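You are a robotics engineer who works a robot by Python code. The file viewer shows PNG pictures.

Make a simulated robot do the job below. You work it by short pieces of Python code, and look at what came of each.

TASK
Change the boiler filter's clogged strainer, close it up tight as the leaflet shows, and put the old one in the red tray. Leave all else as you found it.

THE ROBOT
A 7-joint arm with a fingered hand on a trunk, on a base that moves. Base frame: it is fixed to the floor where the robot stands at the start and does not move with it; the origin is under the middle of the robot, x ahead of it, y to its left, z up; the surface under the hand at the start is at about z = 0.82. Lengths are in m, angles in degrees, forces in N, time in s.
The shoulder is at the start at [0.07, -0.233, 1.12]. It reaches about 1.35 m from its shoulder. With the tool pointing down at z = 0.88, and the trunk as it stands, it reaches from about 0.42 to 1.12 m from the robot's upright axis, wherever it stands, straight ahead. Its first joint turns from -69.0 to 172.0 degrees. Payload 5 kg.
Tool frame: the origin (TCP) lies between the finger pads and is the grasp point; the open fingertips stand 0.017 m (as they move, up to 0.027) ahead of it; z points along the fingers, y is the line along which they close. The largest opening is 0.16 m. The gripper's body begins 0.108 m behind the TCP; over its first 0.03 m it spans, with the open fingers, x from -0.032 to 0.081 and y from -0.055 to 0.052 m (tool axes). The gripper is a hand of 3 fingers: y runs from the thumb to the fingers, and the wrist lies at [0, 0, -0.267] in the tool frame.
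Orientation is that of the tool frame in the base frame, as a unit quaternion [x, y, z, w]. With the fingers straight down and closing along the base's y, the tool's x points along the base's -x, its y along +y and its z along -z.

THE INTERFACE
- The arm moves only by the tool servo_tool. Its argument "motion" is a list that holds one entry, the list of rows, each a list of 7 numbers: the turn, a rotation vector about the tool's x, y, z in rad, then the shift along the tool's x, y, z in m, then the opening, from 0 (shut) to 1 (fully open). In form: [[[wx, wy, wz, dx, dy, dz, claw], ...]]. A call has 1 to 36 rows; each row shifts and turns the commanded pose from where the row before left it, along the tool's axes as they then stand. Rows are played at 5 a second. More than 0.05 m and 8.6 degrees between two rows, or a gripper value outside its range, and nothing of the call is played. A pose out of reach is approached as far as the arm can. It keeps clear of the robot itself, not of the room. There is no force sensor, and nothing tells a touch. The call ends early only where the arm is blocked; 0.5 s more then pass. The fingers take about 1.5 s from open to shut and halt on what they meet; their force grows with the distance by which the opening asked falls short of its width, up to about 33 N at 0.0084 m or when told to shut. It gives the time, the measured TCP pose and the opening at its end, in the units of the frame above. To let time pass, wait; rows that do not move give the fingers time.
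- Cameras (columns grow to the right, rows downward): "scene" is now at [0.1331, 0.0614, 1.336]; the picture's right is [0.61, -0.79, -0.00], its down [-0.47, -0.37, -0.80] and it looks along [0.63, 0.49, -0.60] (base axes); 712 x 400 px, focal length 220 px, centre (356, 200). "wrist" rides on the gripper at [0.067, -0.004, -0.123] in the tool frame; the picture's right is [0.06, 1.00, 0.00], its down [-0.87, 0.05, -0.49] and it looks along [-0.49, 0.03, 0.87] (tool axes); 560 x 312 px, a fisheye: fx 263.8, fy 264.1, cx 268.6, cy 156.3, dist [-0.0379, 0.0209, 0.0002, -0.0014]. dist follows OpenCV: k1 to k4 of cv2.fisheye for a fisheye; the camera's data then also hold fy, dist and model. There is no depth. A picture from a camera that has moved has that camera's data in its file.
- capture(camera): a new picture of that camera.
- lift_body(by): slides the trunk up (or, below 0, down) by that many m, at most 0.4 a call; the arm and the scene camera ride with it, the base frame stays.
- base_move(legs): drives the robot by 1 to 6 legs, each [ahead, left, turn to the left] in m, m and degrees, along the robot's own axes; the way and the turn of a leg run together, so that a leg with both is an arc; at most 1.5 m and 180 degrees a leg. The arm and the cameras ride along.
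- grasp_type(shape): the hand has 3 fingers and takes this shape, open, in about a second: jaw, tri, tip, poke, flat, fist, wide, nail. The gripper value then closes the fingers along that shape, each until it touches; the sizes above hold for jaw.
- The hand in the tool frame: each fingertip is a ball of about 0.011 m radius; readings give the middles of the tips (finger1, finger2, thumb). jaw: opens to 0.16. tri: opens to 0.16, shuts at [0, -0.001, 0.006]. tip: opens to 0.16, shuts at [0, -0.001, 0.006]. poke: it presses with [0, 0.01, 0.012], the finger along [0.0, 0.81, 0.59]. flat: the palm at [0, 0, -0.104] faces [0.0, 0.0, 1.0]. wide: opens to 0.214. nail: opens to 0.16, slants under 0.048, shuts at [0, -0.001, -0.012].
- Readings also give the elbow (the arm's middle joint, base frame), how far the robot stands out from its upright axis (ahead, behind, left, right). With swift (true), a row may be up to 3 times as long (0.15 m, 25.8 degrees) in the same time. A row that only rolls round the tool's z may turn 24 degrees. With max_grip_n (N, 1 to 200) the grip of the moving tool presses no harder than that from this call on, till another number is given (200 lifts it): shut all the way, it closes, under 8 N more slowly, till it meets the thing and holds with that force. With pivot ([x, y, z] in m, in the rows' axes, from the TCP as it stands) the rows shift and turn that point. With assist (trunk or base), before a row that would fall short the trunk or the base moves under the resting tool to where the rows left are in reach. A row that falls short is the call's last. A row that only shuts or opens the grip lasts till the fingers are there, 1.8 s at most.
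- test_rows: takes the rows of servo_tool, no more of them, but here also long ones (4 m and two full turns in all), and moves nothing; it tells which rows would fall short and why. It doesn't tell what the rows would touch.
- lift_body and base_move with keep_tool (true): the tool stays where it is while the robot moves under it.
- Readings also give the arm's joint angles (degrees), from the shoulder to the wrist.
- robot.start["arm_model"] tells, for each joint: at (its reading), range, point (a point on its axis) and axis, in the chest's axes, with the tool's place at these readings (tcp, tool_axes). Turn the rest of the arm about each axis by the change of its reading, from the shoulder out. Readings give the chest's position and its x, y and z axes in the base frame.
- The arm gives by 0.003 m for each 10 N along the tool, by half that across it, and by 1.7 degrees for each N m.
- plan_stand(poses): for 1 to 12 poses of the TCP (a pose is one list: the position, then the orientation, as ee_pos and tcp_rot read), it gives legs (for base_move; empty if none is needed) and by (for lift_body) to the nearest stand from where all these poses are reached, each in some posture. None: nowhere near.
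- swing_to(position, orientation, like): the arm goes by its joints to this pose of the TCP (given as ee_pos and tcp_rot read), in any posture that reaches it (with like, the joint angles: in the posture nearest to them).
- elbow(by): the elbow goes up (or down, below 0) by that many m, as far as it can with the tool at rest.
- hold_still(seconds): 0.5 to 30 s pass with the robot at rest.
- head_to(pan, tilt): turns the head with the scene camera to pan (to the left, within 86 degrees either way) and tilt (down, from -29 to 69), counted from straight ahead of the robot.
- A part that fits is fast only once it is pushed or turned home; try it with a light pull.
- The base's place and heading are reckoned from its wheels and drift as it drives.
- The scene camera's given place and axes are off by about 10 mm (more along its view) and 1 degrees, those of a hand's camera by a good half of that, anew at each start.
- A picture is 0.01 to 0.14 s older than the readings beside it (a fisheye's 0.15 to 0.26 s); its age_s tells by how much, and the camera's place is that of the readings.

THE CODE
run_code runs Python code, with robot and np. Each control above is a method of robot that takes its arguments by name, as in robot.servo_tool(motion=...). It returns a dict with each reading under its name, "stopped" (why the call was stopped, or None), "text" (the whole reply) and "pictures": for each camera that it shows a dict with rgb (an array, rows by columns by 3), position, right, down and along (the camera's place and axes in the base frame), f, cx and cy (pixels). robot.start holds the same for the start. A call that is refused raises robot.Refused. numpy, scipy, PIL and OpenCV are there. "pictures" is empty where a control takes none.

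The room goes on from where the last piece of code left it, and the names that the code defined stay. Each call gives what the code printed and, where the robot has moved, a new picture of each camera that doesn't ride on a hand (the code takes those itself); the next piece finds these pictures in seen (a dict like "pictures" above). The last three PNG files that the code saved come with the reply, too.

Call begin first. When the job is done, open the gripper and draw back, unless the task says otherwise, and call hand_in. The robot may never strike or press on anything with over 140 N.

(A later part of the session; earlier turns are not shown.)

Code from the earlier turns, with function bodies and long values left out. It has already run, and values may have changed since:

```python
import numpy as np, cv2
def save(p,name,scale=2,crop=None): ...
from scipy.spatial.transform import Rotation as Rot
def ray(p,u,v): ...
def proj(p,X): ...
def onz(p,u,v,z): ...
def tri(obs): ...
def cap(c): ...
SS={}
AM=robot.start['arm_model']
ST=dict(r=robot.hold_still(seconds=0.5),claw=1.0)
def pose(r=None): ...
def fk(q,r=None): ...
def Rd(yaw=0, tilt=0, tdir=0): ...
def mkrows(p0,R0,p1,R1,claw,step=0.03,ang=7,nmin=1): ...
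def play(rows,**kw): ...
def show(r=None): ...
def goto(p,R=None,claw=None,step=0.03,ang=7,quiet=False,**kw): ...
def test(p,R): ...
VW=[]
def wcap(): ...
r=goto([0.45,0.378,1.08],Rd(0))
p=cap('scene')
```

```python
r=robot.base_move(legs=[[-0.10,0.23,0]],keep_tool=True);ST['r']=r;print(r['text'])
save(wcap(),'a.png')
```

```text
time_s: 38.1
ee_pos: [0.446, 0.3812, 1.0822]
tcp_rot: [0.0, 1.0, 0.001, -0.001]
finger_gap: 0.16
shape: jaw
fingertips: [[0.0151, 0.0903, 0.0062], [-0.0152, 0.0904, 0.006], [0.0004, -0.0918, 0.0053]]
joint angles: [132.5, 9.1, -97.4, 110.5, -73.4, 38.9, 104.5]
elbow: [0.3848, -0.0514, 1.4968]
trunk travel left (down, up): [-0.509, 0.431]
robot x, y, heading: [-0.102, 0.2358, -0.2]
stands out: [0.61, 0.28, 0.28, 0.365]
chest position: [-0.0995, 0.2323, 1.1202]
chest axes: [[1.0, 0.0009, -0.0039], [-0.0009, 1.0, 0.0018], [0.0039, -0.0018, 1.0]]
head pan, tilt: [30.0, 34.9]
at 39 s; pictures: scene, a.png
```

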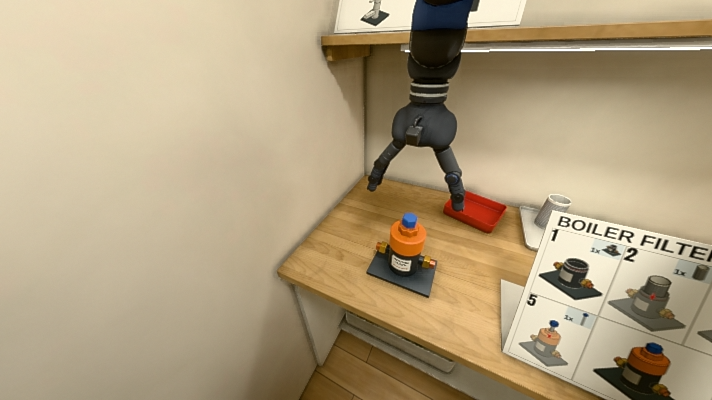

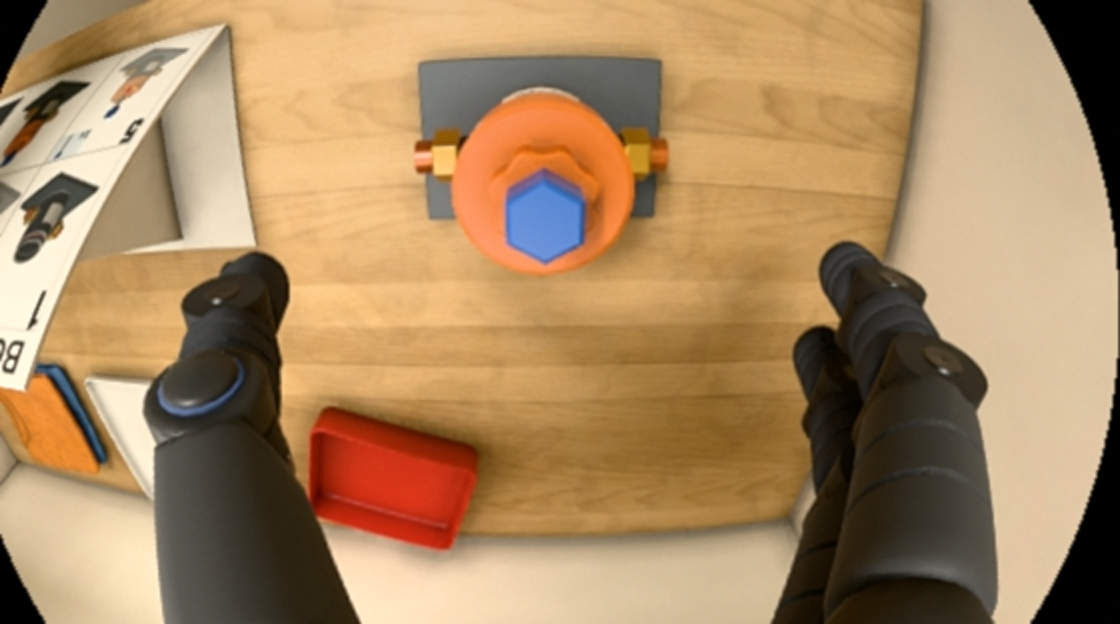

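```python
VW=[VW[-1]]
for P,R in [([0.40,0.33,1.06],Rd(0)),([0.40,0.45,1.06],Rd(0)),([0.45,0.38,1.05],Rd(-45)),([0.45,0.38,1.05],Rd(0)),([0.45,0.38,1.05],Rd(45)),([0.45,0.38,1.05],Rd(90))]:
    r=goto(P,R);wcap()
print(r['text'])
def sheet(ps,name,cols=2,scale=1):
    ims=[p['rgb'] if isinstance(p,dict) else p for p in ps]
    while len(ims)%cols: ims.append(np.zeros_like(ims[0]))
    save(np.vstack([np.hstack(ims[i:i+cols]) for i in range(0,len(ims),cols)]),name,scale)
sheet(VW[1:],'a.png')
```

```text
t 40.3 p [0.3987 0.3316 1.059 ] yaw 0.0 z [-0.002  0.    -1.   ] gap 0.16 q [134.4, 14.1, -98.0, 121.1, -68.4, 38.1, 111.3] elb [0.3649, -0.1015, 1.5047]
t 42.1 p [0.4018 0.4541 1.0591] yaw 0.0 z [ 0.002 -0.004 -1.   ] gap 0.16 q [133.7, 1.6, -97.1, 109.7, -67.9, 38.6, 113.0] elb [0.3752, 0.0208, 1.5055]
t 44.4 p [0.4508 0.3749 1.0504] yaw -44.8 z [-0.004  0.006 -1.   ] gap 0.16 q [132.1, 9.4, -100.4, 112.6, -69.4, 36.8, 151.0] elb [0.3843, -0.0539, 1.4906]
t 46.7 p [0.4474 0.3814 1.0491] yaw -0.1 z [ 0.004 -0.004 -1.   ] gap 0.16 q [135.7, 8.0, -104.1, 112.7, -64.7, 38.4, 107.9] elb [0.3645, -0.0426, 1.5152]
t 48.9 p [0.4497 0.3787 1.0505] yaw 45.0 z [-0.006  0.004 -1.   ] gap 0.16 q [138.9, 7.6, -108.3, 112.9, -58.9, 40.1, 63.7] elb [0.3437, -0.0384, 1.5357]
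t 51.2 p [0.4513 0.3798 1.0505] yaw 90.1 z [ 0.0042 -0.0042 -1.    ] gap 0.16 q [142.8, 6.0, -112.9, 113.3, -52.5, 41.3, 20.6] elb [0.3165, -0.0216, 1.5616]
time_s: 51.2
ee_pos: [0.4513, 0.3798, 1.0505]
tcp_rot: [0.708, -0.707, 0.003, 0.0]
finger_gap: 0.16
shape: jaw
fingertips: [[0.0151, 0.0903, 0.0062], [-0.0152, 0.0904, 0.006], [0.0004, -0.0918, 0.0053]]
joint angles: [142.8, 6.0, -112.9, 113.3, -52.5, 41.3, 20.6]
elbow: [0.3165, -0.0216, 1.5616]
joints allow a turn about the tool's z of: [150.0, -210.0]
trunk travel left (down, up): [-0.509, 0.431]
robot x, y, heading: [-0.1019, 0.2357, -0.1]
stands out: [0.661, 0.28, 0.28, 0.351]
chest position: [-0.0992, 0.2311, 1.1194]
chest axes: [[1.0, 0.0009, -0.0036], [-0.0009, 1.0, 0.0016], [0.0036, -0.0016, 1.0]]
head pan, tilt: [30.0, 34.9]
at 52 s; pictures: scene, a.png
```

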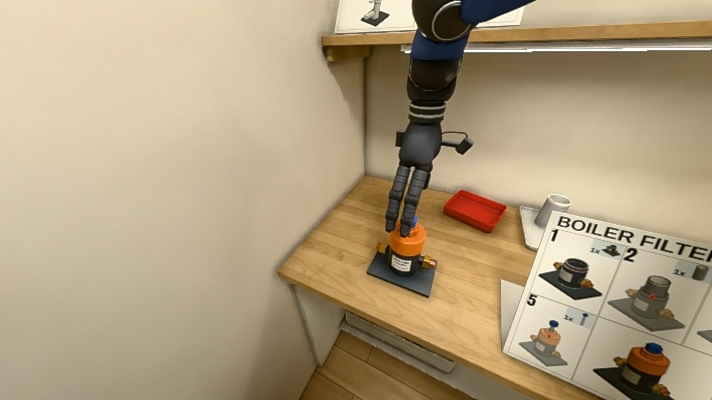

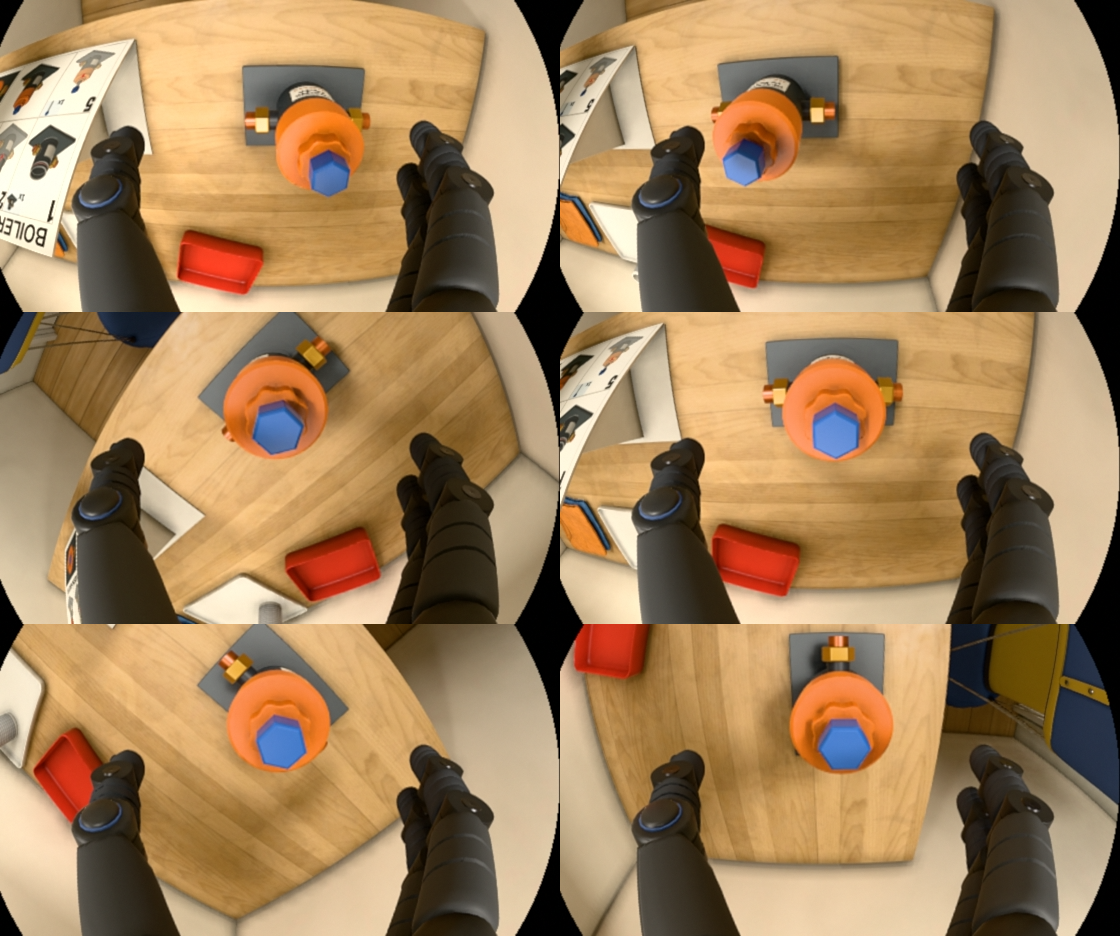

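```python
def wcap():
    ST['r']=robot.hold_still(seconds=0.5)
    p=robot.capture(camera='wrist')['pictures']['wrist']
    p['ee']=pose();p['tips']=np.array(ST['r']['fingertips']);VW.append(p);return p
ST['r']=robot.hold_still(seconds=0.5);show()
for i in range(2):
    play([[0,0,0,0,0,0,1.0]]*2);show()
CMD=dict(p=pose()[0],R=pose()[1])
def play(rows,**kw):
    for i in range(0,len(rows),36):
        ch=rows[i:i+36]
        r=robot.servo_tool(motion=[ch],**kw);ST['r']=r;ST['claw']=ch[-1][6]
        for w in ch:
            CMD['p']=CMD['p']+CMD['R'].apply(w[3:6]);CMD['R']=CMD['R']*Rot.from_rotvec(w[:3])
        if r['stopped']:
            print('STOPPED',r['stopped']);CMD['p'],CMD['R']=pose();break
    return r
def err():
    p,R=pose();return (p-CMD['p'])*1000,np.degrees((R*CMD['R'].inv()).as_rotvec())
def goto(p=None,R=None,claw=None,step=0.03,ang=7,quiet=False,nmin=1,**kw):
    p=CMD['p'] if p is None else p
    R=CMD['R'] if R is None else R;claw=ST['claw'] if claw is None else claw
    r=play(mkrows(CMD['p'],CMD['R'],p,R,claw,step,ang,nmin),**kw)
    if not quiet: show();e=err();print('   err mm',e[0].round(1),'deg',e[1].round(2))
    return r
for P,R in [([0.45,0.38,1.05],Rd(135)),([0.45,0.38,1.05],Rd(180)),([0.45,0.38,1.05],Rd(90)),([0.43,0.38,1.05],Rd(0,0)),([0.42,0.38,1.04],Rd(0,25)),([0.40,0.38,1.02],Rd(0,45))]:
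    r=goto(P,R);wcap();print('   settled',err())
sheet(VW[-6:],'a.png')
```

```text
t 52.2 p [0.4512 0.3801 1.0505] yaw 89.9 z [ 0.0057 -0.     -1.    ] gap 0.16 q [142.8, 6.0, -112.9, 113.3, -52.5, 41.3, 20.8] elb [0.3165, -0.0216, 1.5616]
t 52.6 p [0.4512 0.3802 1.0505] yaw 89.9 z [ 0.0057 -0.     -1.    ] gap 0.16 q [142.8, 6.0, -112.9, 113.3, -52.5, 41.3, 20.8] elb [0.3165, -0.0216, 1.5616]
t 53.1 p [0.4512 0.3801 1.0505] yaw 89.9 z [ 0.0057 -0.     -1.    ] gap 0.16 q [142.8, 6.0, -112.9, 113.3, -52.5, 41.3, 20.8] elb [0.3165, -0.0216, 1.5616]
t 55.0 p [0.4508 0.38   1.0481] yaw 135.0 z [ 0.  0. -1.] gap 0.16 q [146.7, 4.4, -117.5, 113.7, -45.3, 42.9, -22.2] elb [0.2899, -0.0067, 1.5802]
   err mm [ 0.8 -0.  -1.9] deg [-0.   -0.   -0.03]
   settled (array([ 0.6,  0.1, -1.7]), array([ 0.1059, -0.0439, -0.178 ]))
t 57.2 p [0.4503 0.3814 1.0484] yaw 179.9 z [-0.    -0.002 -1.   ] gap 0.16 q [150.6, 2.4, -122.4, 114.1, -37.7, 44.3, -64.8] elb [0.2594, 0.008, 1.5975]
   err mm [ 0.3  1.4 -1.6] deg [-0.11  0.   -0.11]
   settled (array([ 0.2,  1.3, -1.5]), array([-0.1146,  0.    , -0.1146]))
t 60.7 p [0.4499 0.3804 1.0488] yaw 90.0 z [-0.0028  0.     -1.    ] gap 0.16 q [142.5, 6.0, -112.7, 113.2, -52.8, 41.5, 20.6] elb [0.3191, -0.0254, 1.5603]
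   err mm [-0.1  0.4 -1.2] deg [-0.    0.16 -0.  ]
   settled (array([-0.2, -0.1, -1.5]), array([-0.    ,  0.1621,  0.1621]))
t 64.2 p [0.4295 0.3792 1.0496] yaw 0.2 z [ 0.002 -0.008 -1.   ] gap 0.16 q [136.1, 8.1, -103.2, 114.5, -64.1, 38.5, 109.8] elb [0.358, -0.0399, 1.5165]
   err mm [-0.5 -0.8 -0.4] deg [-0.46 -0.11  0.23]
   settled (array([-0.3, -0.4, -0.7]), array([-0.4584,  0.1146,  0.1146]))
t 66.6 p [0.421  0.3829 1.0392] yaw -0.0 z [ 0.4198 -0.0063 -0.9076] gap 0.16 q [142.2, 3.4, -101.1, 127.2, -66.4, 16.3, 124.4] elb [0.3176, 0.0056, 1.562]
   err mm [ 1.   2.9 -0.8] deg [-0.31  0.18 -0.19]
   settled (array([-0.2,  1.9, -0.9]), array([-0.3107,  0.1784, -0.1862]))
t 68.3 p [0.399  0.3817 1.0191] yaw 0.1 z [ 0.7075  0.0008 -0.7068] gap 0.16 q [148.1, -8.0, -100.8, 137.2, -72.1, -0.3, 143.8] elb [0.2597, 0.1174, 1.5856]
   err mm [-1.   1.7 -0.9] deg [-0.04 -0.03  0.11]
   settled (array([-0.5,  2.1, -1.4]), array([-0.1497, -0.0282,  0.062 ]))
at 69 s; pictures: scene, a.png
```

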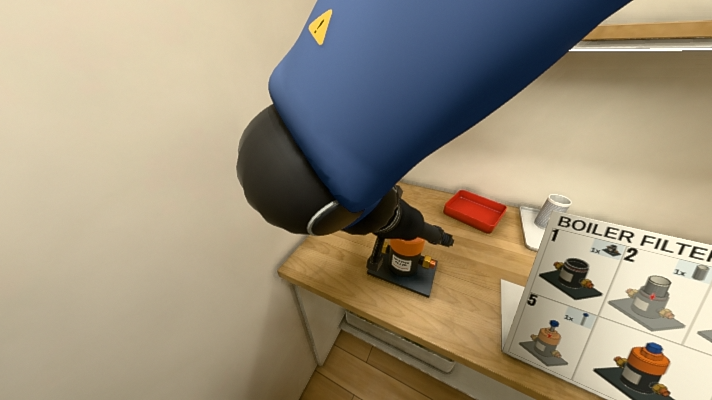

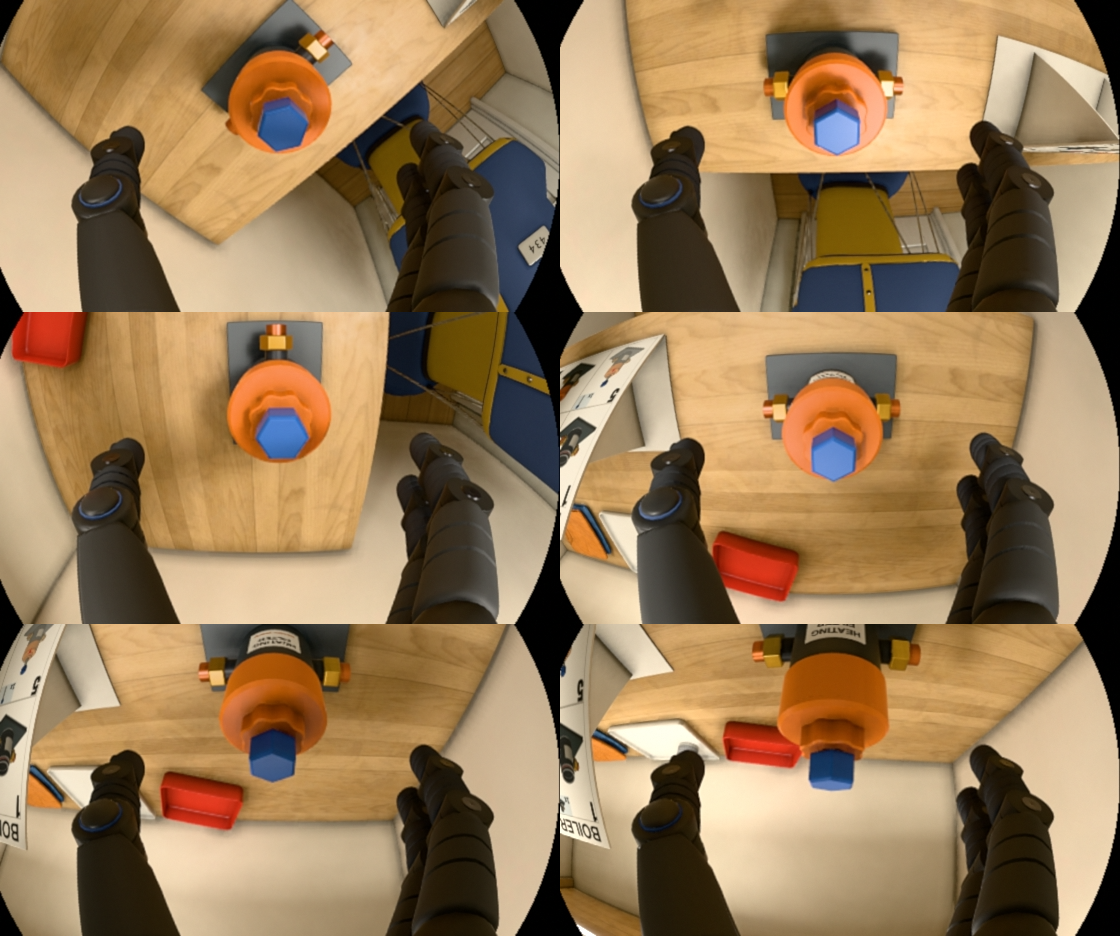

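```python
goto([0.43,0.38,1.06],Rd(0))
from scipy.optimize import least_squares
from scipy.spatial import ConvexHull
def camframe(p):
    Rm=np.array([p['right'],p['down'],p['along']]).T
    U,_,Vt=np.linalg.svd(Rm);return np.array(p['position']),U@Vt
def corr(p,c):
    o,Rm=camframe(p);o2=o+Rm@c[3:6];R2=Rm@Rot.from_rotvec(c[:3]).as_matrix()
    q=dict(p);q.update(position=o2,right=R2[:,0],down=R2[:,1],along=R2[:,2]);return q
def camrays(p,uv):
    uv=np.atleast_2d(uv).astype(float)
    if p.get('model')=='fisheye':
        xd=(uv[:,0]-p['cx'])/p['f'];yd=(uv[:,1]-p['cy'])/p['fy'];td=np.hypot(xd,yd);t=td.copy();k=p['dist']
        for i in range(15): t=td/(1+k[0]*t**2+k[1]*t**4+k[2]*t**6+k[3]*t**8)
        s=np.sin(t)/np.maximum(td,1e-9);return np.c_[xd*s,yd*s,np.cos(t)]
    d=np.c_[(uv[:,0]-p['cx'])/p['f'],(uv[:,1]-p['cy'])/p['f'],np.ones(len(uv))];return d/np.linalg.norm(d,axis=1)[:,None]
# gripper mask
st=np.array([v['rgb'].astype(float).mean(2) for v in VW]);GM=(np.percentile(st,80,axis=0)<105)
GM=cv2.dilate(GM.astype(np.uint8),np.ones((9,9),np.uint8))>0
def planeview(p,z,x0=0.28,x1=0.9,y0=0.1,y1=0.75,res=0.001):
    xs=np.arange(x0,x1,res);ys=np.arange(y0,y1,res);X,Y=np.meshgrid(xs,ys,indexing='ij')
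    uv=proj(p,np.c_[X.ravel(),Y.ravel(),np.full(X.size,z)]).reshape(*X.shape,2).astype(np.float32)
    return cv2.remap(p['rgb'],uv[...,0],uv[...,1],cv2.INTER_CUBIC),uv
ims=[planeview(v,0.81)[0][::-1,::-1] for v in VW[:12]]
sheet(ims,'a.png',4,0.6)
sheet([VW[4]['rgb'][0:170,190:360],VW[12]['rgb'][0:170,190:360],VW[1]['rgb'][40:210,220:390],VW[8]['rgb'][0:170,190:360]],'b.png',2,3.5)
```

```text
t 70.6 p [0.4292 0.3812 1.0592] yaw 0.1 z [-0.004 -0.    -1.   ] gap 0.16 q [136.3, 8.5, -102.5, 114.1, -64.5, 39.4, 109.5] elb [0.3564, -0.0454, 1.5179]
   err mm [-0.8  1.2 -0.8] deg [0.   0.23 0.11]
at 71 s; pictures: scene, a.png, b.png
```

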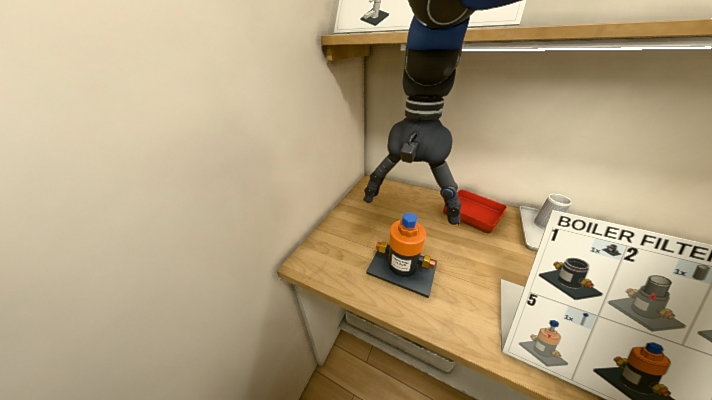

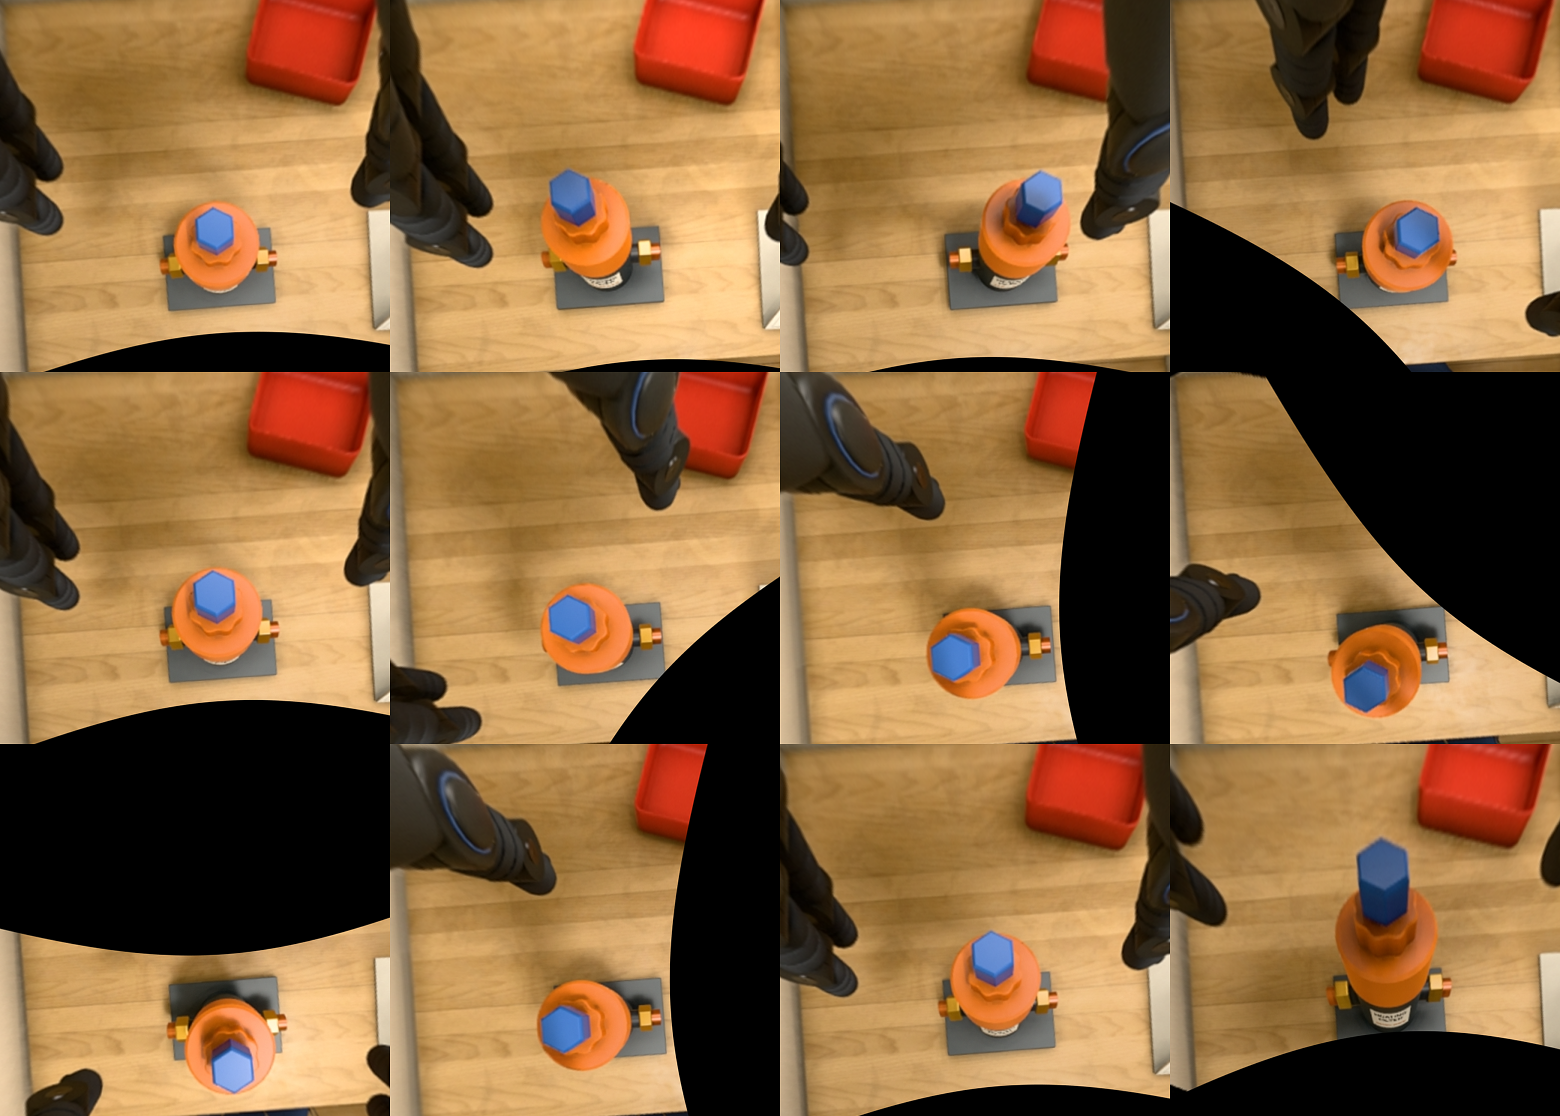

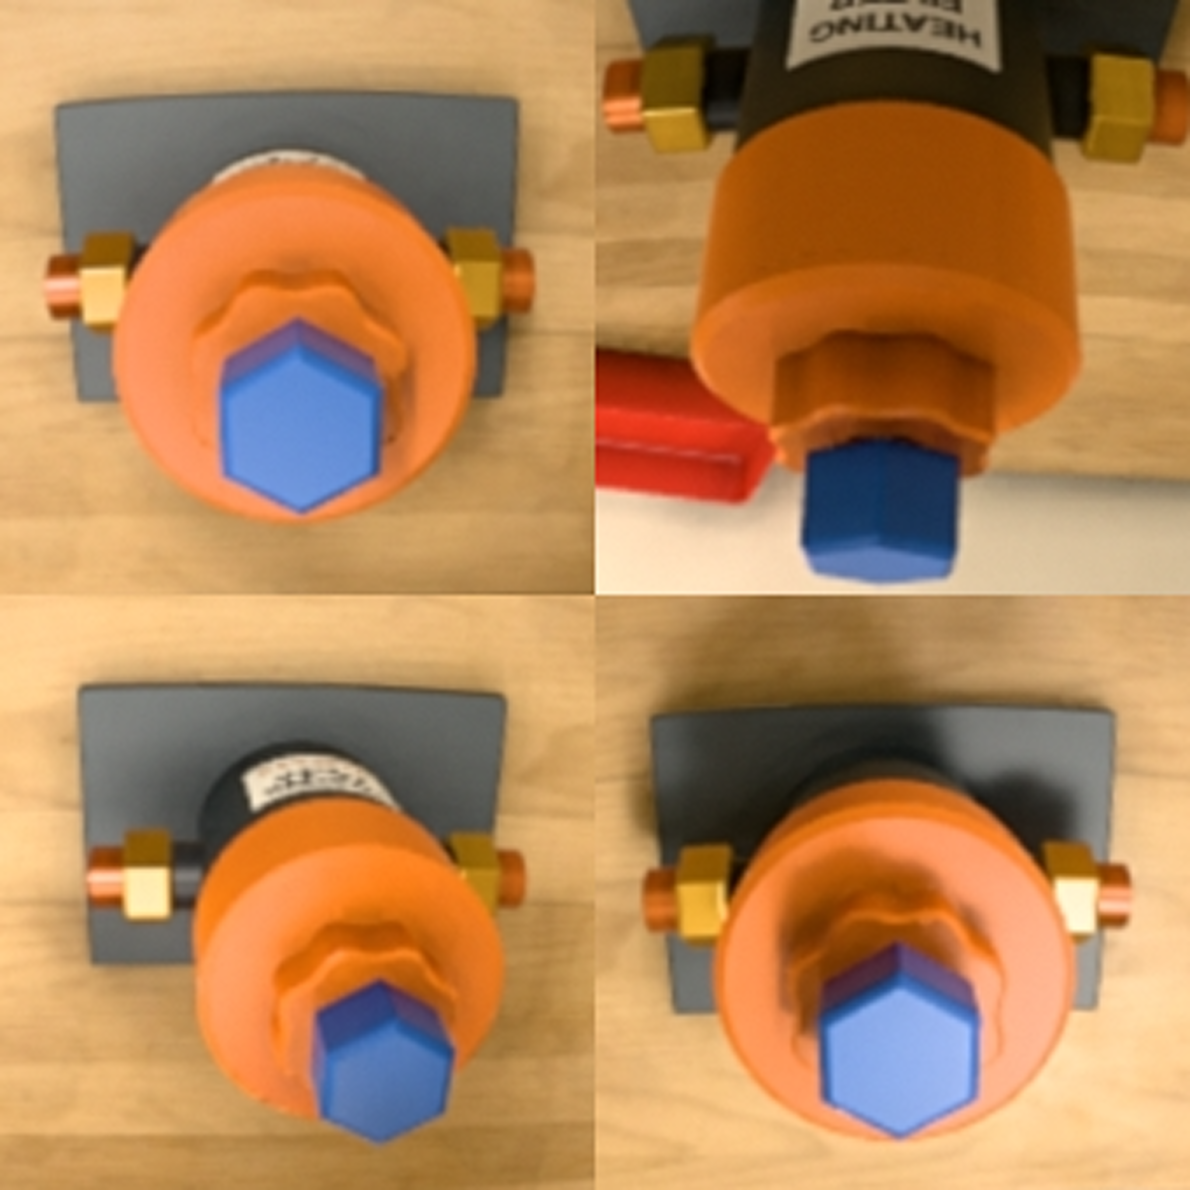

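```python
def contour(score,thr,seed=None,up=4):
    s=cv2.resize(cv2.GaussianBlur(score.astype(np.float32),(0,0),0.6),None,fx=up,fy=up,interpolation=cv2.INTER_CUBIC)
    m=(s>thr).astype(np.uint8);cs,_=cv2.findContours(m,cv2.RETR_EXTERNAL,cv2.CHAIN_APPROX_NONE)
    if seed is not None:
        cs=[c for c in cs if cv2.pointPolygonTest(c,(float(seed[0]*up),float(seed[1]*up)),True)>-8*up]
    c=max(cs,key=cv2.contourArea)[:,0,:].astype(float)
    return (c+0.5)/up-0.5
def bluec(p,X):
    a=p['rgb'].astype(float);sc=(a[...,2]-a[...,0])/(a[...,2]+a[...,0]+10)
    return contour(sc,-0.12,proj(p,X)[0])[::12]
def orangec(p,X):
    a=p['rgb'].astype(float);sc=(a[...,0]-a[...,1])/(a[...,0]+a[...,1]+10)
    sc=np.where(a[...,1]<0.28*a[...,0],0,sc)
    return contour(sc,0.21,proj(p,X)[0])[::16]
def sil(p,uv,pts):
    # signed px distance of contour points to the hull of model points
    o,Rm=camframe(p);c=pts.mean(0)-o;c/=np.linalg.norm(c)
    e1=np.cross(c,[0.3,0.9,0.1]);e1/=np.linalg.norm(e1);e2=np.cross(c,e1)
    P=pts-o;P2=np.c_[P@e1,P@e2]/(P@c)[:,None]
    D=camrays(p,uv)@Rm.T;D2=np.c_[D@e1,D@e2]/(D@c)[:,None]
    eq=ConvexHull(P2).equations
    return (D2@eq[:,:2].T+eq[:,2]).max(1)*p['f']
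def prism(x,y,z0,z1,r,n=48,phi=0):
    a=phi+np.arange(n)*2*np.pi/n;c=np.c_[x+r*np.cos(a),y+r*np.sin(a)]
    return np.r_[np.c_[c,np.full(n,z0)],np.c_[c,np.full(n,z1)]]
CV=VW[:13]
BC=[bluec(p,[0.45,0.38,0.99]) for p in CV];OC=[orangec(p,[0.45,0.38,0.95]) for p in CV]
# plane matches
PV=[planeview(v,0.81) for v in CV]
def hp(im):
    g=im.astype(np.float32)[...,2];return cv2.GaussianBlur(g,(0,0),1.5)-cv2.GaussianBlur(g,(0,0),7)
HP=[hp(a[0]) for a in PV]
def valid(i):
    im,uv=PV[i];a=im.astype(float)
    ok=(a[...,0]>130)&((a[...,0]-a[...,1])/(a[...,0]+a[...,1]+1)<0.17)&((a[...,0]-a[...,2])>50)&(uv[...,1]>3)&(uv[...,1]<308)&(uv[...,0]>30)&(uv[...,0]<510)
    return cv2.erode(ok.astype(np.uint8),np.ones((15,15),np.uint8))>0
VA=[valid(i) for i in range(13)]
M=[];h=24;s=12
for i in range(13):
  for j in range(i+1,13):
    for a in range(40,580,35):
      for b in range(40,610,35):
        if VA[i][a-h:a+h+1,b-h:b+h+1].all() and VA[j][a-h:a+h+1,b-h:b+h+1].all():
            c=cv2.matchTemplate(HP[j][a-h-s:a+h+s+1,b-h-s:b+h+s+1],HP[i][a-h:a+h+1,b-h:b+h+1],cv2.TM_CCOEFF_NORMED)
            k=np.unravel_index(c.argmax(),c.shape)
            if c.max()>0.8 and 3<min(k) and max(k)<2*s-3:
                cc=c[k[0]-1:k[0]+2,k[1]-1:k[1]+2]
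                d0=2*cc[1,1]-cc[0,1]-cc[2,1];d1=2*cc[1,1]-cc[1,0]-cc[1,2]
                if d1<0.008: continue
                da=k[0]-s+(cc[2,1]-cc[0,1])/2/d0;db=k[1]-s+(cc[1,2]-cc[1,0])/2/d1
                M.append((i,j,*proj(CV[i],[0.28+a*.001,0.1+b*.001,0.81])[0],*proj(CV[j],[0.28+(a+da)*.001,0.1+(b+db)*.001,0.81])[0]))
M=np.array(M);print(len(M))
def onzs(p,uv,z):
    o,Rm=camframe(p);D=camrays(p,uv)@Rm.T;return o+D*((z-o[2])/D[:,2])[:,None]
def resid(x,parts=False):
    ps=[corr(p,x[:6]) for p in CV]
    rb=[sil(p,c,prism(x[6],x[7],x[8],x[9],x[10],6,x[11])) for p,c in zip(ps,BC)]
    ro=[sil(p,c,prism(x[12],x[13],x[14],x[15],x[16])) for p,c in zip(ps,OC)]
    A=np.zeros((len(M),3));B=A.copy()
    for i in range(13):
        m=M[:,0]==i
        if m.any():A[m]=onzs(ps[i],M[m,2:4],x[17])
        m=M[:,1]==i
        if m.any():B[m]=onzs(ps[i],M[m,4:6],x[17])
    rm=((A-B)[:,:2]*600)
    if parts: return rb,ro,rm
    return np.r_[np.concatenate(rb),np.concatenate(ro)*0.6,rm.ravel()]
x0=np.r_[np.zeros(6),0.45,0.38,0.965,0.99,0.018,0.03,0.45,0.38,0.9,0.95,0.043,0.81]
sol=least_squares(resid,x0,loss='soft_l1',f_scale=0.5,x_scale=0.01);x=sol.x;CW=x[:6].copy()
print('rot deg',np.degrees(x[:3]),'t',x[3:6]);print('hex',x[6:12],'cap',x[12:17],'table',x[17])
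rb,ro,rm=resid(x,True);print([round(np.median(abs(r)),2) for r in rb],[round(np.median(abs(r)),2) for r in ro],np.median(abs(rm),axis=0))
```

```text
2086
rot deg [-0.3735 -0.1279  0.4964] t [-0.005  -0.0029 -0.0033]
hex [0.4463 0.3788 0.9884 1.0094 0.0176 0.0842] cap [0.4468 0.3786 0.9213 0.9624 0.044 ] table 0.8140040512000433
[np.float64(0.63), np.float64(0.77), np.float64(0.48), np.float64(0.6), np.float64(1.33), np.float64(0.74), np.float64(1.25), np.float64(0.35), np.float64(0.42), np.float64(0.7), np.float64(0.84), np.float64(0.87), np.float64(0.88)] [np.float64(0.95), np.float64(0.96), np.float64(1.24), np.float64(1.13), np.float64(1.05), np.float64(0.6), np.float64(1.02), np.float64(0.35), np.float64(3.61), np.float64(0.46), np.float64(1.53), np.float64(0.95), np.float64(2.42)] [0.5991 0.5727]
at 71 s; pictures: none, as the robot has not moved
```

```python
def resid2(x,parts=False):
    e=x[18:].reshape(13,6)
    ps=[corr(p,x[:6]+e[i]) for i,p in enumerate(CV)]
    rb=[sil(p,c,prism(x[6],x[7],x[8],x[9],x[10],6,x[11])) for p,c in zip(ps,BC)]
    ro=[sil(p,c,prism(x[12],x[13],x[14],x[15],x[16])) for p,c in zip(ps,OC)]
    A=np.zeros((len(M),3));B=A.copy()
    for i in range(13):
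        m=M[:,0]==i
        if m.any():A[m]=onzs(ps[i],M[m,2:4],x[17])
        m=M[:,1]==i
        if m.any():B[m]=onzs(ps[i],M[m,4:6],x[17])
    rm=((A-B)[:,:2]*600)
    if parts: return rb,ro,rm
    f=lambda r:np.sign(r)*np.sqrt(2*0.25*(np.sqrt(1+(r/0.5)**2)-1))
    return np.r_[f(np.concatenate(rb)),f(np.concatenate(ro))*0.4,f(rm.ravel())*0.6,(e/np.r_[[0.003]*3,[0.001]*3]).ravel()]
sol=least_squares(resid2,np.r_[x[:18],np.zeros(78)],x_scale=0.01,max_nfev=15);x2=sol.x
print('rot deg',np.degrees(x2[:3]),'t',x2[3:6]);print('hex',x2[6:12],'cap',x2[12:17],'table',x2[17])
rb,ro,rm=resid2(x2,True);print(np.array([np.median(abs(r)) for r in rb]).round(2),np.array([np.median(abs(r)) for r in ro]).round(2),np.median(abs(rm),axis=0))
e=x2[18:].reshape(13,6);print(np.c_[np.degrees(e[:,:3]),e[:,3:]*1000].round(2))
def overlay(p,polys,scale=3,crop=None,col=(0,255,0)):
    a=p['rgb'];crop=crop or (0,0,a.shape[1],a.shape[0])
    a=cv2.resize(np.ascontiguousarray(a[crop[1]:crop[3],crop[0]:crop[2]]),None,fx=scale,fy=scale,interpolation=cv2.INTER_CUBIC)
    for P in polys:
        uv=(proj(p,P)-crop[:2]+0.5)*scale-0.5
        if len(uv)==1: cv2.drawMarker(a,tuple(int(round(t)) for t in uv[0]),col,cv2.MARKER_CROSS,9,1)
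        else: cv2.polylines(a,[np.round(uv*16).astype(np.int32)],True,col,1,cv2.LINE_AA,4)
    return a
def circ(x,y,z,r,n=48,phi=0): return prism(x,y,z,z,r,n,phi)[:n]
def ball(p,c,r):
    d=c-p['position'];d/=np.linalg.norm(d);e1=np.cross(d,[0.3,.9,.1]);e1/=np.linalg.norm(e1);e2=np.cross(d,e1);a=np.linspace(0,2*np.pi,32)
    return c+r*(np.outer(np.cos(a),e1)+np.outer(np.sin(a),e2))
ims=[]
for i in(8,12):
    p=corr(CV[i],x2[:6]);P,R=p['ee']
    ims.append(overlay(p,[circ(x2[6],x2[7],x2[9],x2[10],6,x2[11]),circ(x2[6],x2[7],x2[8],x2[10],6,x2[11]),circ(*x2[12:15],x2[16]),circ(*x2[12:14],x2[15],x2[16])]+[ball(p,P+R.apply(t),0.011) for t in p['tips']],3,(80,0,480,210)))
sheet(ims,'a.png',1)
```

```text
rot deg [-0.4919 -0.017   0.3757] t [-0.0053 -0.0034 -0.0029]
hex [0.4462 0.3788 0.9893 1.0092 0.0176 0.0645] cap [0.4467 0.3788 0.9212 0.9629 0.0438] table 0.8165631421040228
[0.42 0.22 0.24 0.38 0.46 0.39 0.21 0.23 0.37 0.22 0.42 0.17 1.54] [0.67 0.5  0.81 0.42 0.48 0.28 0.34 0.65 3.29 0.3  0.71 0.42 1.38] [0.0855 0.1235]
[[ 0.05 -0.06  0.05  0.06 -0.34  0.2 ]
 [ 0.02  0.05 -0.02 -0.1  -0.87 -0.17]
 [ 0.05 -0.    0.01 -0.83  0.37 -0.05]
 [ 0.04 -0.08 -0.07 -0.51 -0.39  1.23]
 [ 0.04  0.03 -0.01  1.33  0.05 -0.43]
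 [-0.02  0.04 -0.03  0.9   0.23  0.06]
 [ 0.01 -0.02 -0.06 -0.4  -0.89  0.18]
 [ 0.03  0.12 -0.02 -0.48  0.75 -0.64]
 [-0.04 -0.02 -0.02  0.26 -0.01  0.13]
 [-0.03 -0.1  -0.04 -0.23 -0.15 -0.49]
 [-0.09 -0.03  0.14 -0.88  0.4   0.41]
 [ 0.01  0.06 -0.   -0.12  1.34 -0.3 ]
 [-0.08  0.02  0.06  1.   -0.5  -0.12]]
at 71 s; pictures: a.png
```

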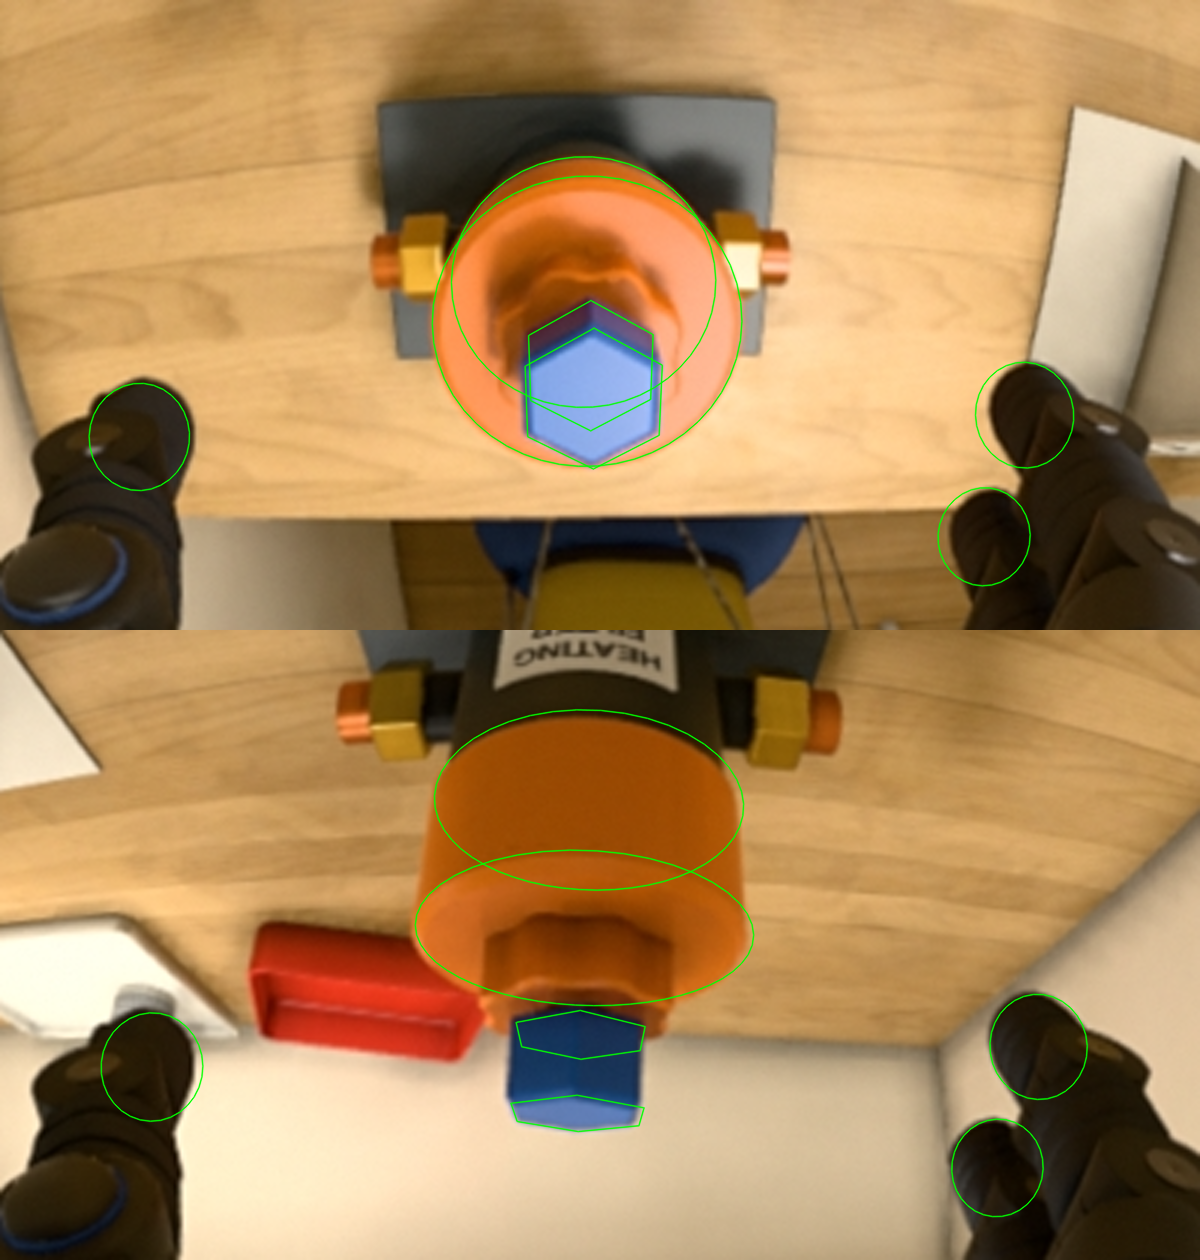

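```python
CW=x2[:6].copy();F=np.array([0.4464,0.3788])
def wcap(t=1.0):
    ST['r']=robot.hold_still(seconds=t)
    p=robot.capture(camera='wrist')['pictures']['wrist']
    p['ee']=pose();p['tips']=np.array(ST['r']['fingertips']);p=corr(p,CW);VW.append(p);return p
def grip(c,n=1,**kw):
    r=play([[0,0,0,0,0,0,float(c)]]*n,**kw);return r
goto([0.45,0.38,1.09],Rd(0))
ims=[]
for sh in['jaw','tri','tip','nail']:
    ST['r']=robot.grasp_type(shape=sh);ST['claw']=1
    for c in(0.7,0.45,0.2,0.0):
        r=grip(c,2);print(sh,c,r['finger_gap'],r['fingertips'])
        if c==0.2: ims.append(wcap(0.5))
ST['r']=robot.grasp_type(shape='jaw');ST['claw']=1
sheet(ims,'a.png',2,1.3)
```

```text
t 72.0 p [0.4503 0.382  1.0889] yaw 0.1 z [ 0.    -0.004 -1.   ] gap 0.16 q [138.0, 8.3, -103.3, 110.2, -66.5, 42.2, 105.2] elb [0.3472, -0.0456, 1.5299]
   err mm [ 0.3  2.  -1.1] deg [-0.23  0.    0.11]
jaw 0.7 0.1087 [[0.0151, 0.0655, 0.0069], [-0.0153, 0.0655, 0.0065], [0.0003, -0.0672, 0.0049]]
jaw 0.45 0.0716 [[0.0151, 0.0454, 0.0055], [-0.0143, 0.0469, 0.0062], [0.0003, -0.0487, 0.005]]
jaw 0.2 0.0319 [[0.0156, 0.0265, 0.0055], [-0.0153, 0.0254, 0.0063], [0.0009, -0.0265, 0.0051]]
jaw 0.0 0.0002 [[0.0148, 0.0062, 0.0034], [-0.0145, 0.0058, 0.0043], [-0.0001, -0.0022, 0.0022]]
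tri 0.7 0.1087 [[0.0153, 0.0656, 0.0054], [-0.0147, 0.0652, 0.0065], [0.0001, -0.0683, 0.0052]]
tri 0.45 0.071 [[0.0148, 0.046, 0.0061], [-0.0148, 0.0458, 0.0063], [0.0008, -0.0469, 0.005]]
tri 0.2 0.0301 [[0.0148, 0.0244, 0.006], [-0.0151, 0.025, 0.0059], [-0.0003, -0.0263, 0.0045]]
tri 0.0 0.0003 [[0.0152, 0.004, 0.0044], [-0.0148, 0.0046, 0.005], [-0.0004, -0.0034, 0.0022]]
tip 0.7 0.1095 [[0.0156, 0.0656, 0.0058], [-0.0155, 0.0657, 0.0062], [0.0002, -0.0674, 0.0047]]
tip 0.45 0.0712 [[0.0146, 0.0454, 0.0061], [-0.015, 0.0467, 0.0058], [0.0, -0.0478, 0.0053]]
tip 0.2 0.0312 [[0.0146, 0.0264, 0.0055], [-0.0145, 0.0251, 0.0065], [0.0004, -0.0276, 0.0051]]
tip 0.0 0.0001 [[0.0153, 0.0038, 0.0037], [-0.0151, 0.0043, 0.0057], [0.0, -0.0032, 0.0022]]
nail 0.7 0.1107 [[0.0151, 0.0663, 0.0077], [-0.015, 0.066, 0.0075], [0.0005, -0.068, 0.005]]
nail 0.45 0.0714 [[0.0148, 0.0436, 0.0057], [-0.0151, 0.0442, 0.0063], [-0.0007, -0.0449, 0.0038]]
nail 0.2 0.0305 [[0.0151, 0.0251, -0.0122], [-0.0148, 0.025, -0.0123], [0.0005, -0.0267, -0.0138]]
nail 0.0 0.0003 [[0.015, 0.0032, -0.0141], [-0.0152, 0.0026, -0.0139], [0.0001, -0.0074, -0.0155]]
at 107 s; pictures: scene, a.png
```

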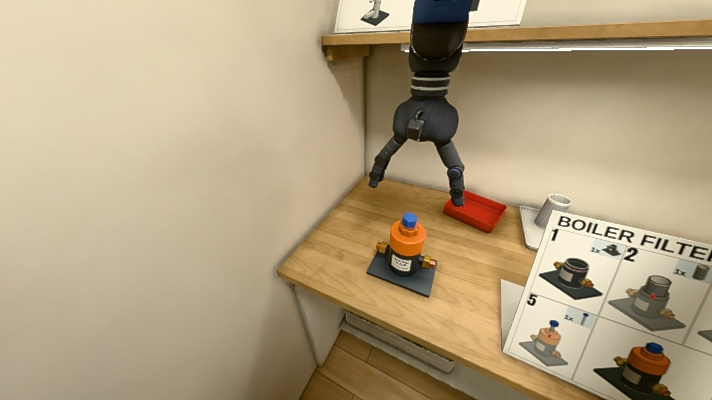

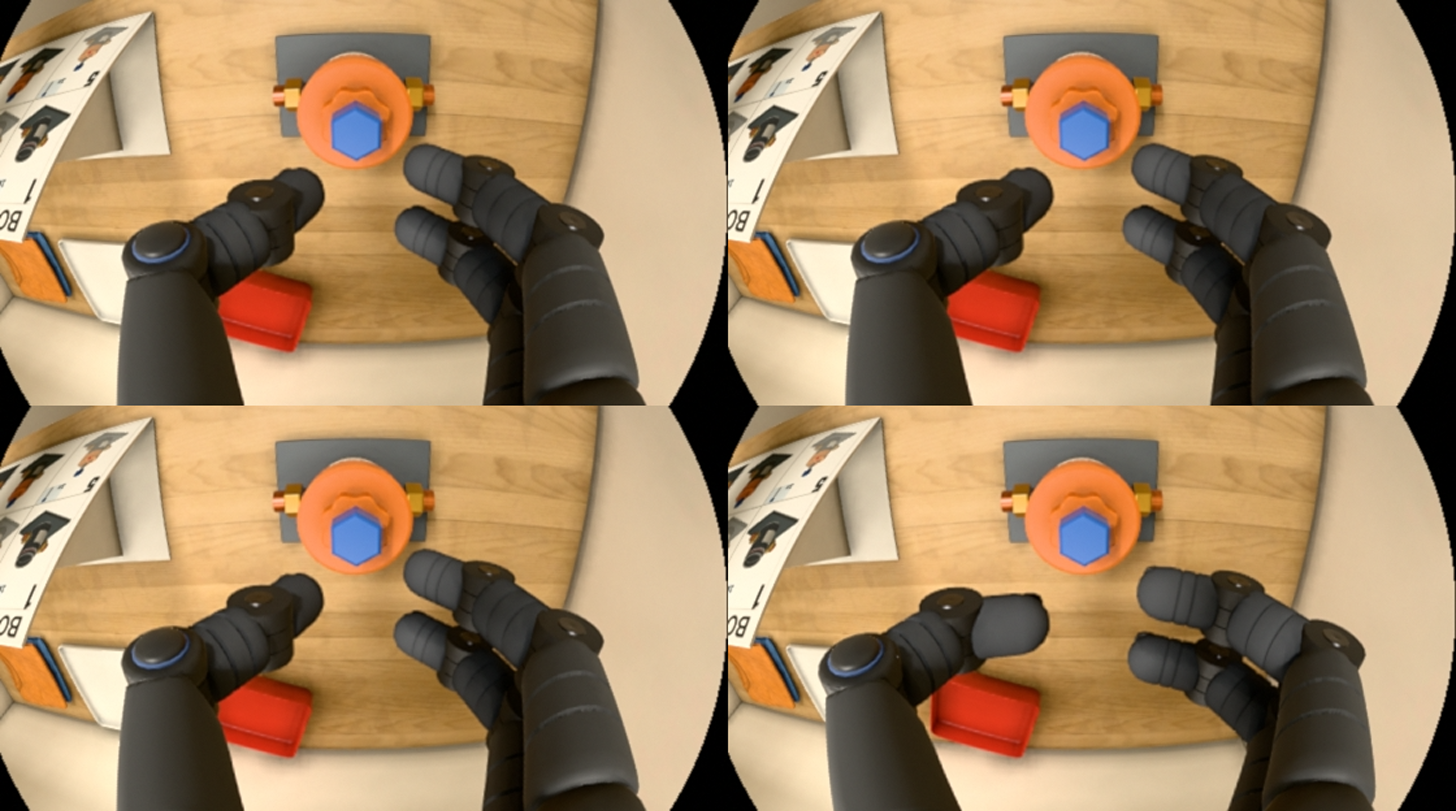

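```python
def intool(p):
    P,R=p['ee'];o,Rm=camframe(p);return R.inv().apply(o-P),R.inv()*Rot.from_matrix(Rm)
L=[intool(corr(v,CW)) for v in CV[7:]]+[intool(v) for v in VW[13:]]
for a,b in L: print(a,np.degrees(b.as_rotvec()).round(2))
TC=np.median([a for a,b in L],axis=0);RC=Rot.concatenate([b for a,b in L]).mean()
def withpose(p,P,R):
    q=dict(p);Rm=(R*RC).as_matrix();q.update(position=P+R.apply(TC),right=Rm[:,0],down=Rm[:,1],along=Rm[:,2],ee=(P,R));return q
def wcap(t=1.0):
    ST['r']=robot.hold_still(seconds=t)
    p=robot.capture(camera='wrist')['pictures']['wrist']
    p['raw']={k:p[k] for k in('position','right','down','along')}
    p['tips']=np.array(ST['r']['fingertips']);p=withpose(p,*pose());VW.append(p);return p
def fithex(p,x0,z0=0.989,z1=1.0092,phi=0.06,freez=False):
    c=bluec(p,[x0[0],x0[1],z1-0.005])
    f=lambda x:sil(p,c,prism(x[0],x[1],z0+x[3]*freez,z1+x[3]*freez,0.0176,6,x[2]))
    s=least_squares(f,[x0[0],x0[1],phi,0],loss='soft_l1',f_scale=0.4,x_scale=[.01,.01,.3,.01]);return s.x,np.median(abs(s.fun))
goto([*F,1.04],Rd(3.7),0.4)
p=wcap();show();print(fithex(p,F))
save(overlay(p,[circ(*F,1.0092,0.0176,6,0.064),circ(*F,0.982,0.025),circ(*F,0.963,0.025),circ(*F,0.963,0.0438)]+[ball(p,p['ee'][0]+p['ee'][1].apply(t),0.011) for t in p['tips']],3,(130,0,430,220)),'a.png',1)
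q=corr(CV[12],x2[:6]+x2[18:].reshape(13,6)[12])
save(overlay(q,[circ(*F,0.982,0.025),circ(*F,0.963,0.025),circ(*F,0.963,0.0438)],6,(200,40,350,180)),'b.png',1)
```

```text
[ 0.0702 -0.0096 -0.1236] [-23.93 -22.46  84.65]
[ 0.0713 -0.0085 -0.1233] [-24.14 -22.5   84.67]
[ 0.07   -0.0095 -0.1234] [-23.95 -22.32  84.77]
[ 0.0716 -0.0087 -0.1231] [-24.15 -22.31  84.55]
[ 0.0719 -0.0103 -0.1221] [-24.01 -22.51  84.66]
[ 0.0708 -0.0118 -0.123 ] [-24.01 -22.43  84.63]
[ 0.0722 -0.011  -0.123 ] [-23.95 -22.54  84.58]
[ 0.0722 -0.011  -0.123 ] [-23.95 -22.54  84.58]
[ 0.0722 -0.011  -0.123 ] [-23.95 -22.55  84.58]
[ 0.0722 -0.011  -0.1229] [-23.94 -22.54  84.58]
t 107.6 p [0.4441 0.3796 1.0369] yaw 3.9 z [ 0.0002 -0.006  -1.    ] gap 0.1173 q [135.3, 7.9, -104.9, 113.7, -63.4, 37.5, 104.9] elb [0.3705, -0.0422, 1.5122]
   err mm [-2.3  0.8 -3.1] deg [-0.34 -0.01  0.2 ]
t 108.9 p [0.4444 0.3797 1.0366] yaw 3.9 z [ 0.0001 -0.004  -1.    ] gap 0.0649 q [135.2, 7.9, -104.9, 113.6, -63.3, 37.6, 104.9] elb [0.3707, -0.0423, 1.511]
(array([0.4446, 0.3791, 0.0748, 0.    ]), np.float64(0.4142747780308031))
at 109 s; pictures: scene, a.png, b.png
```

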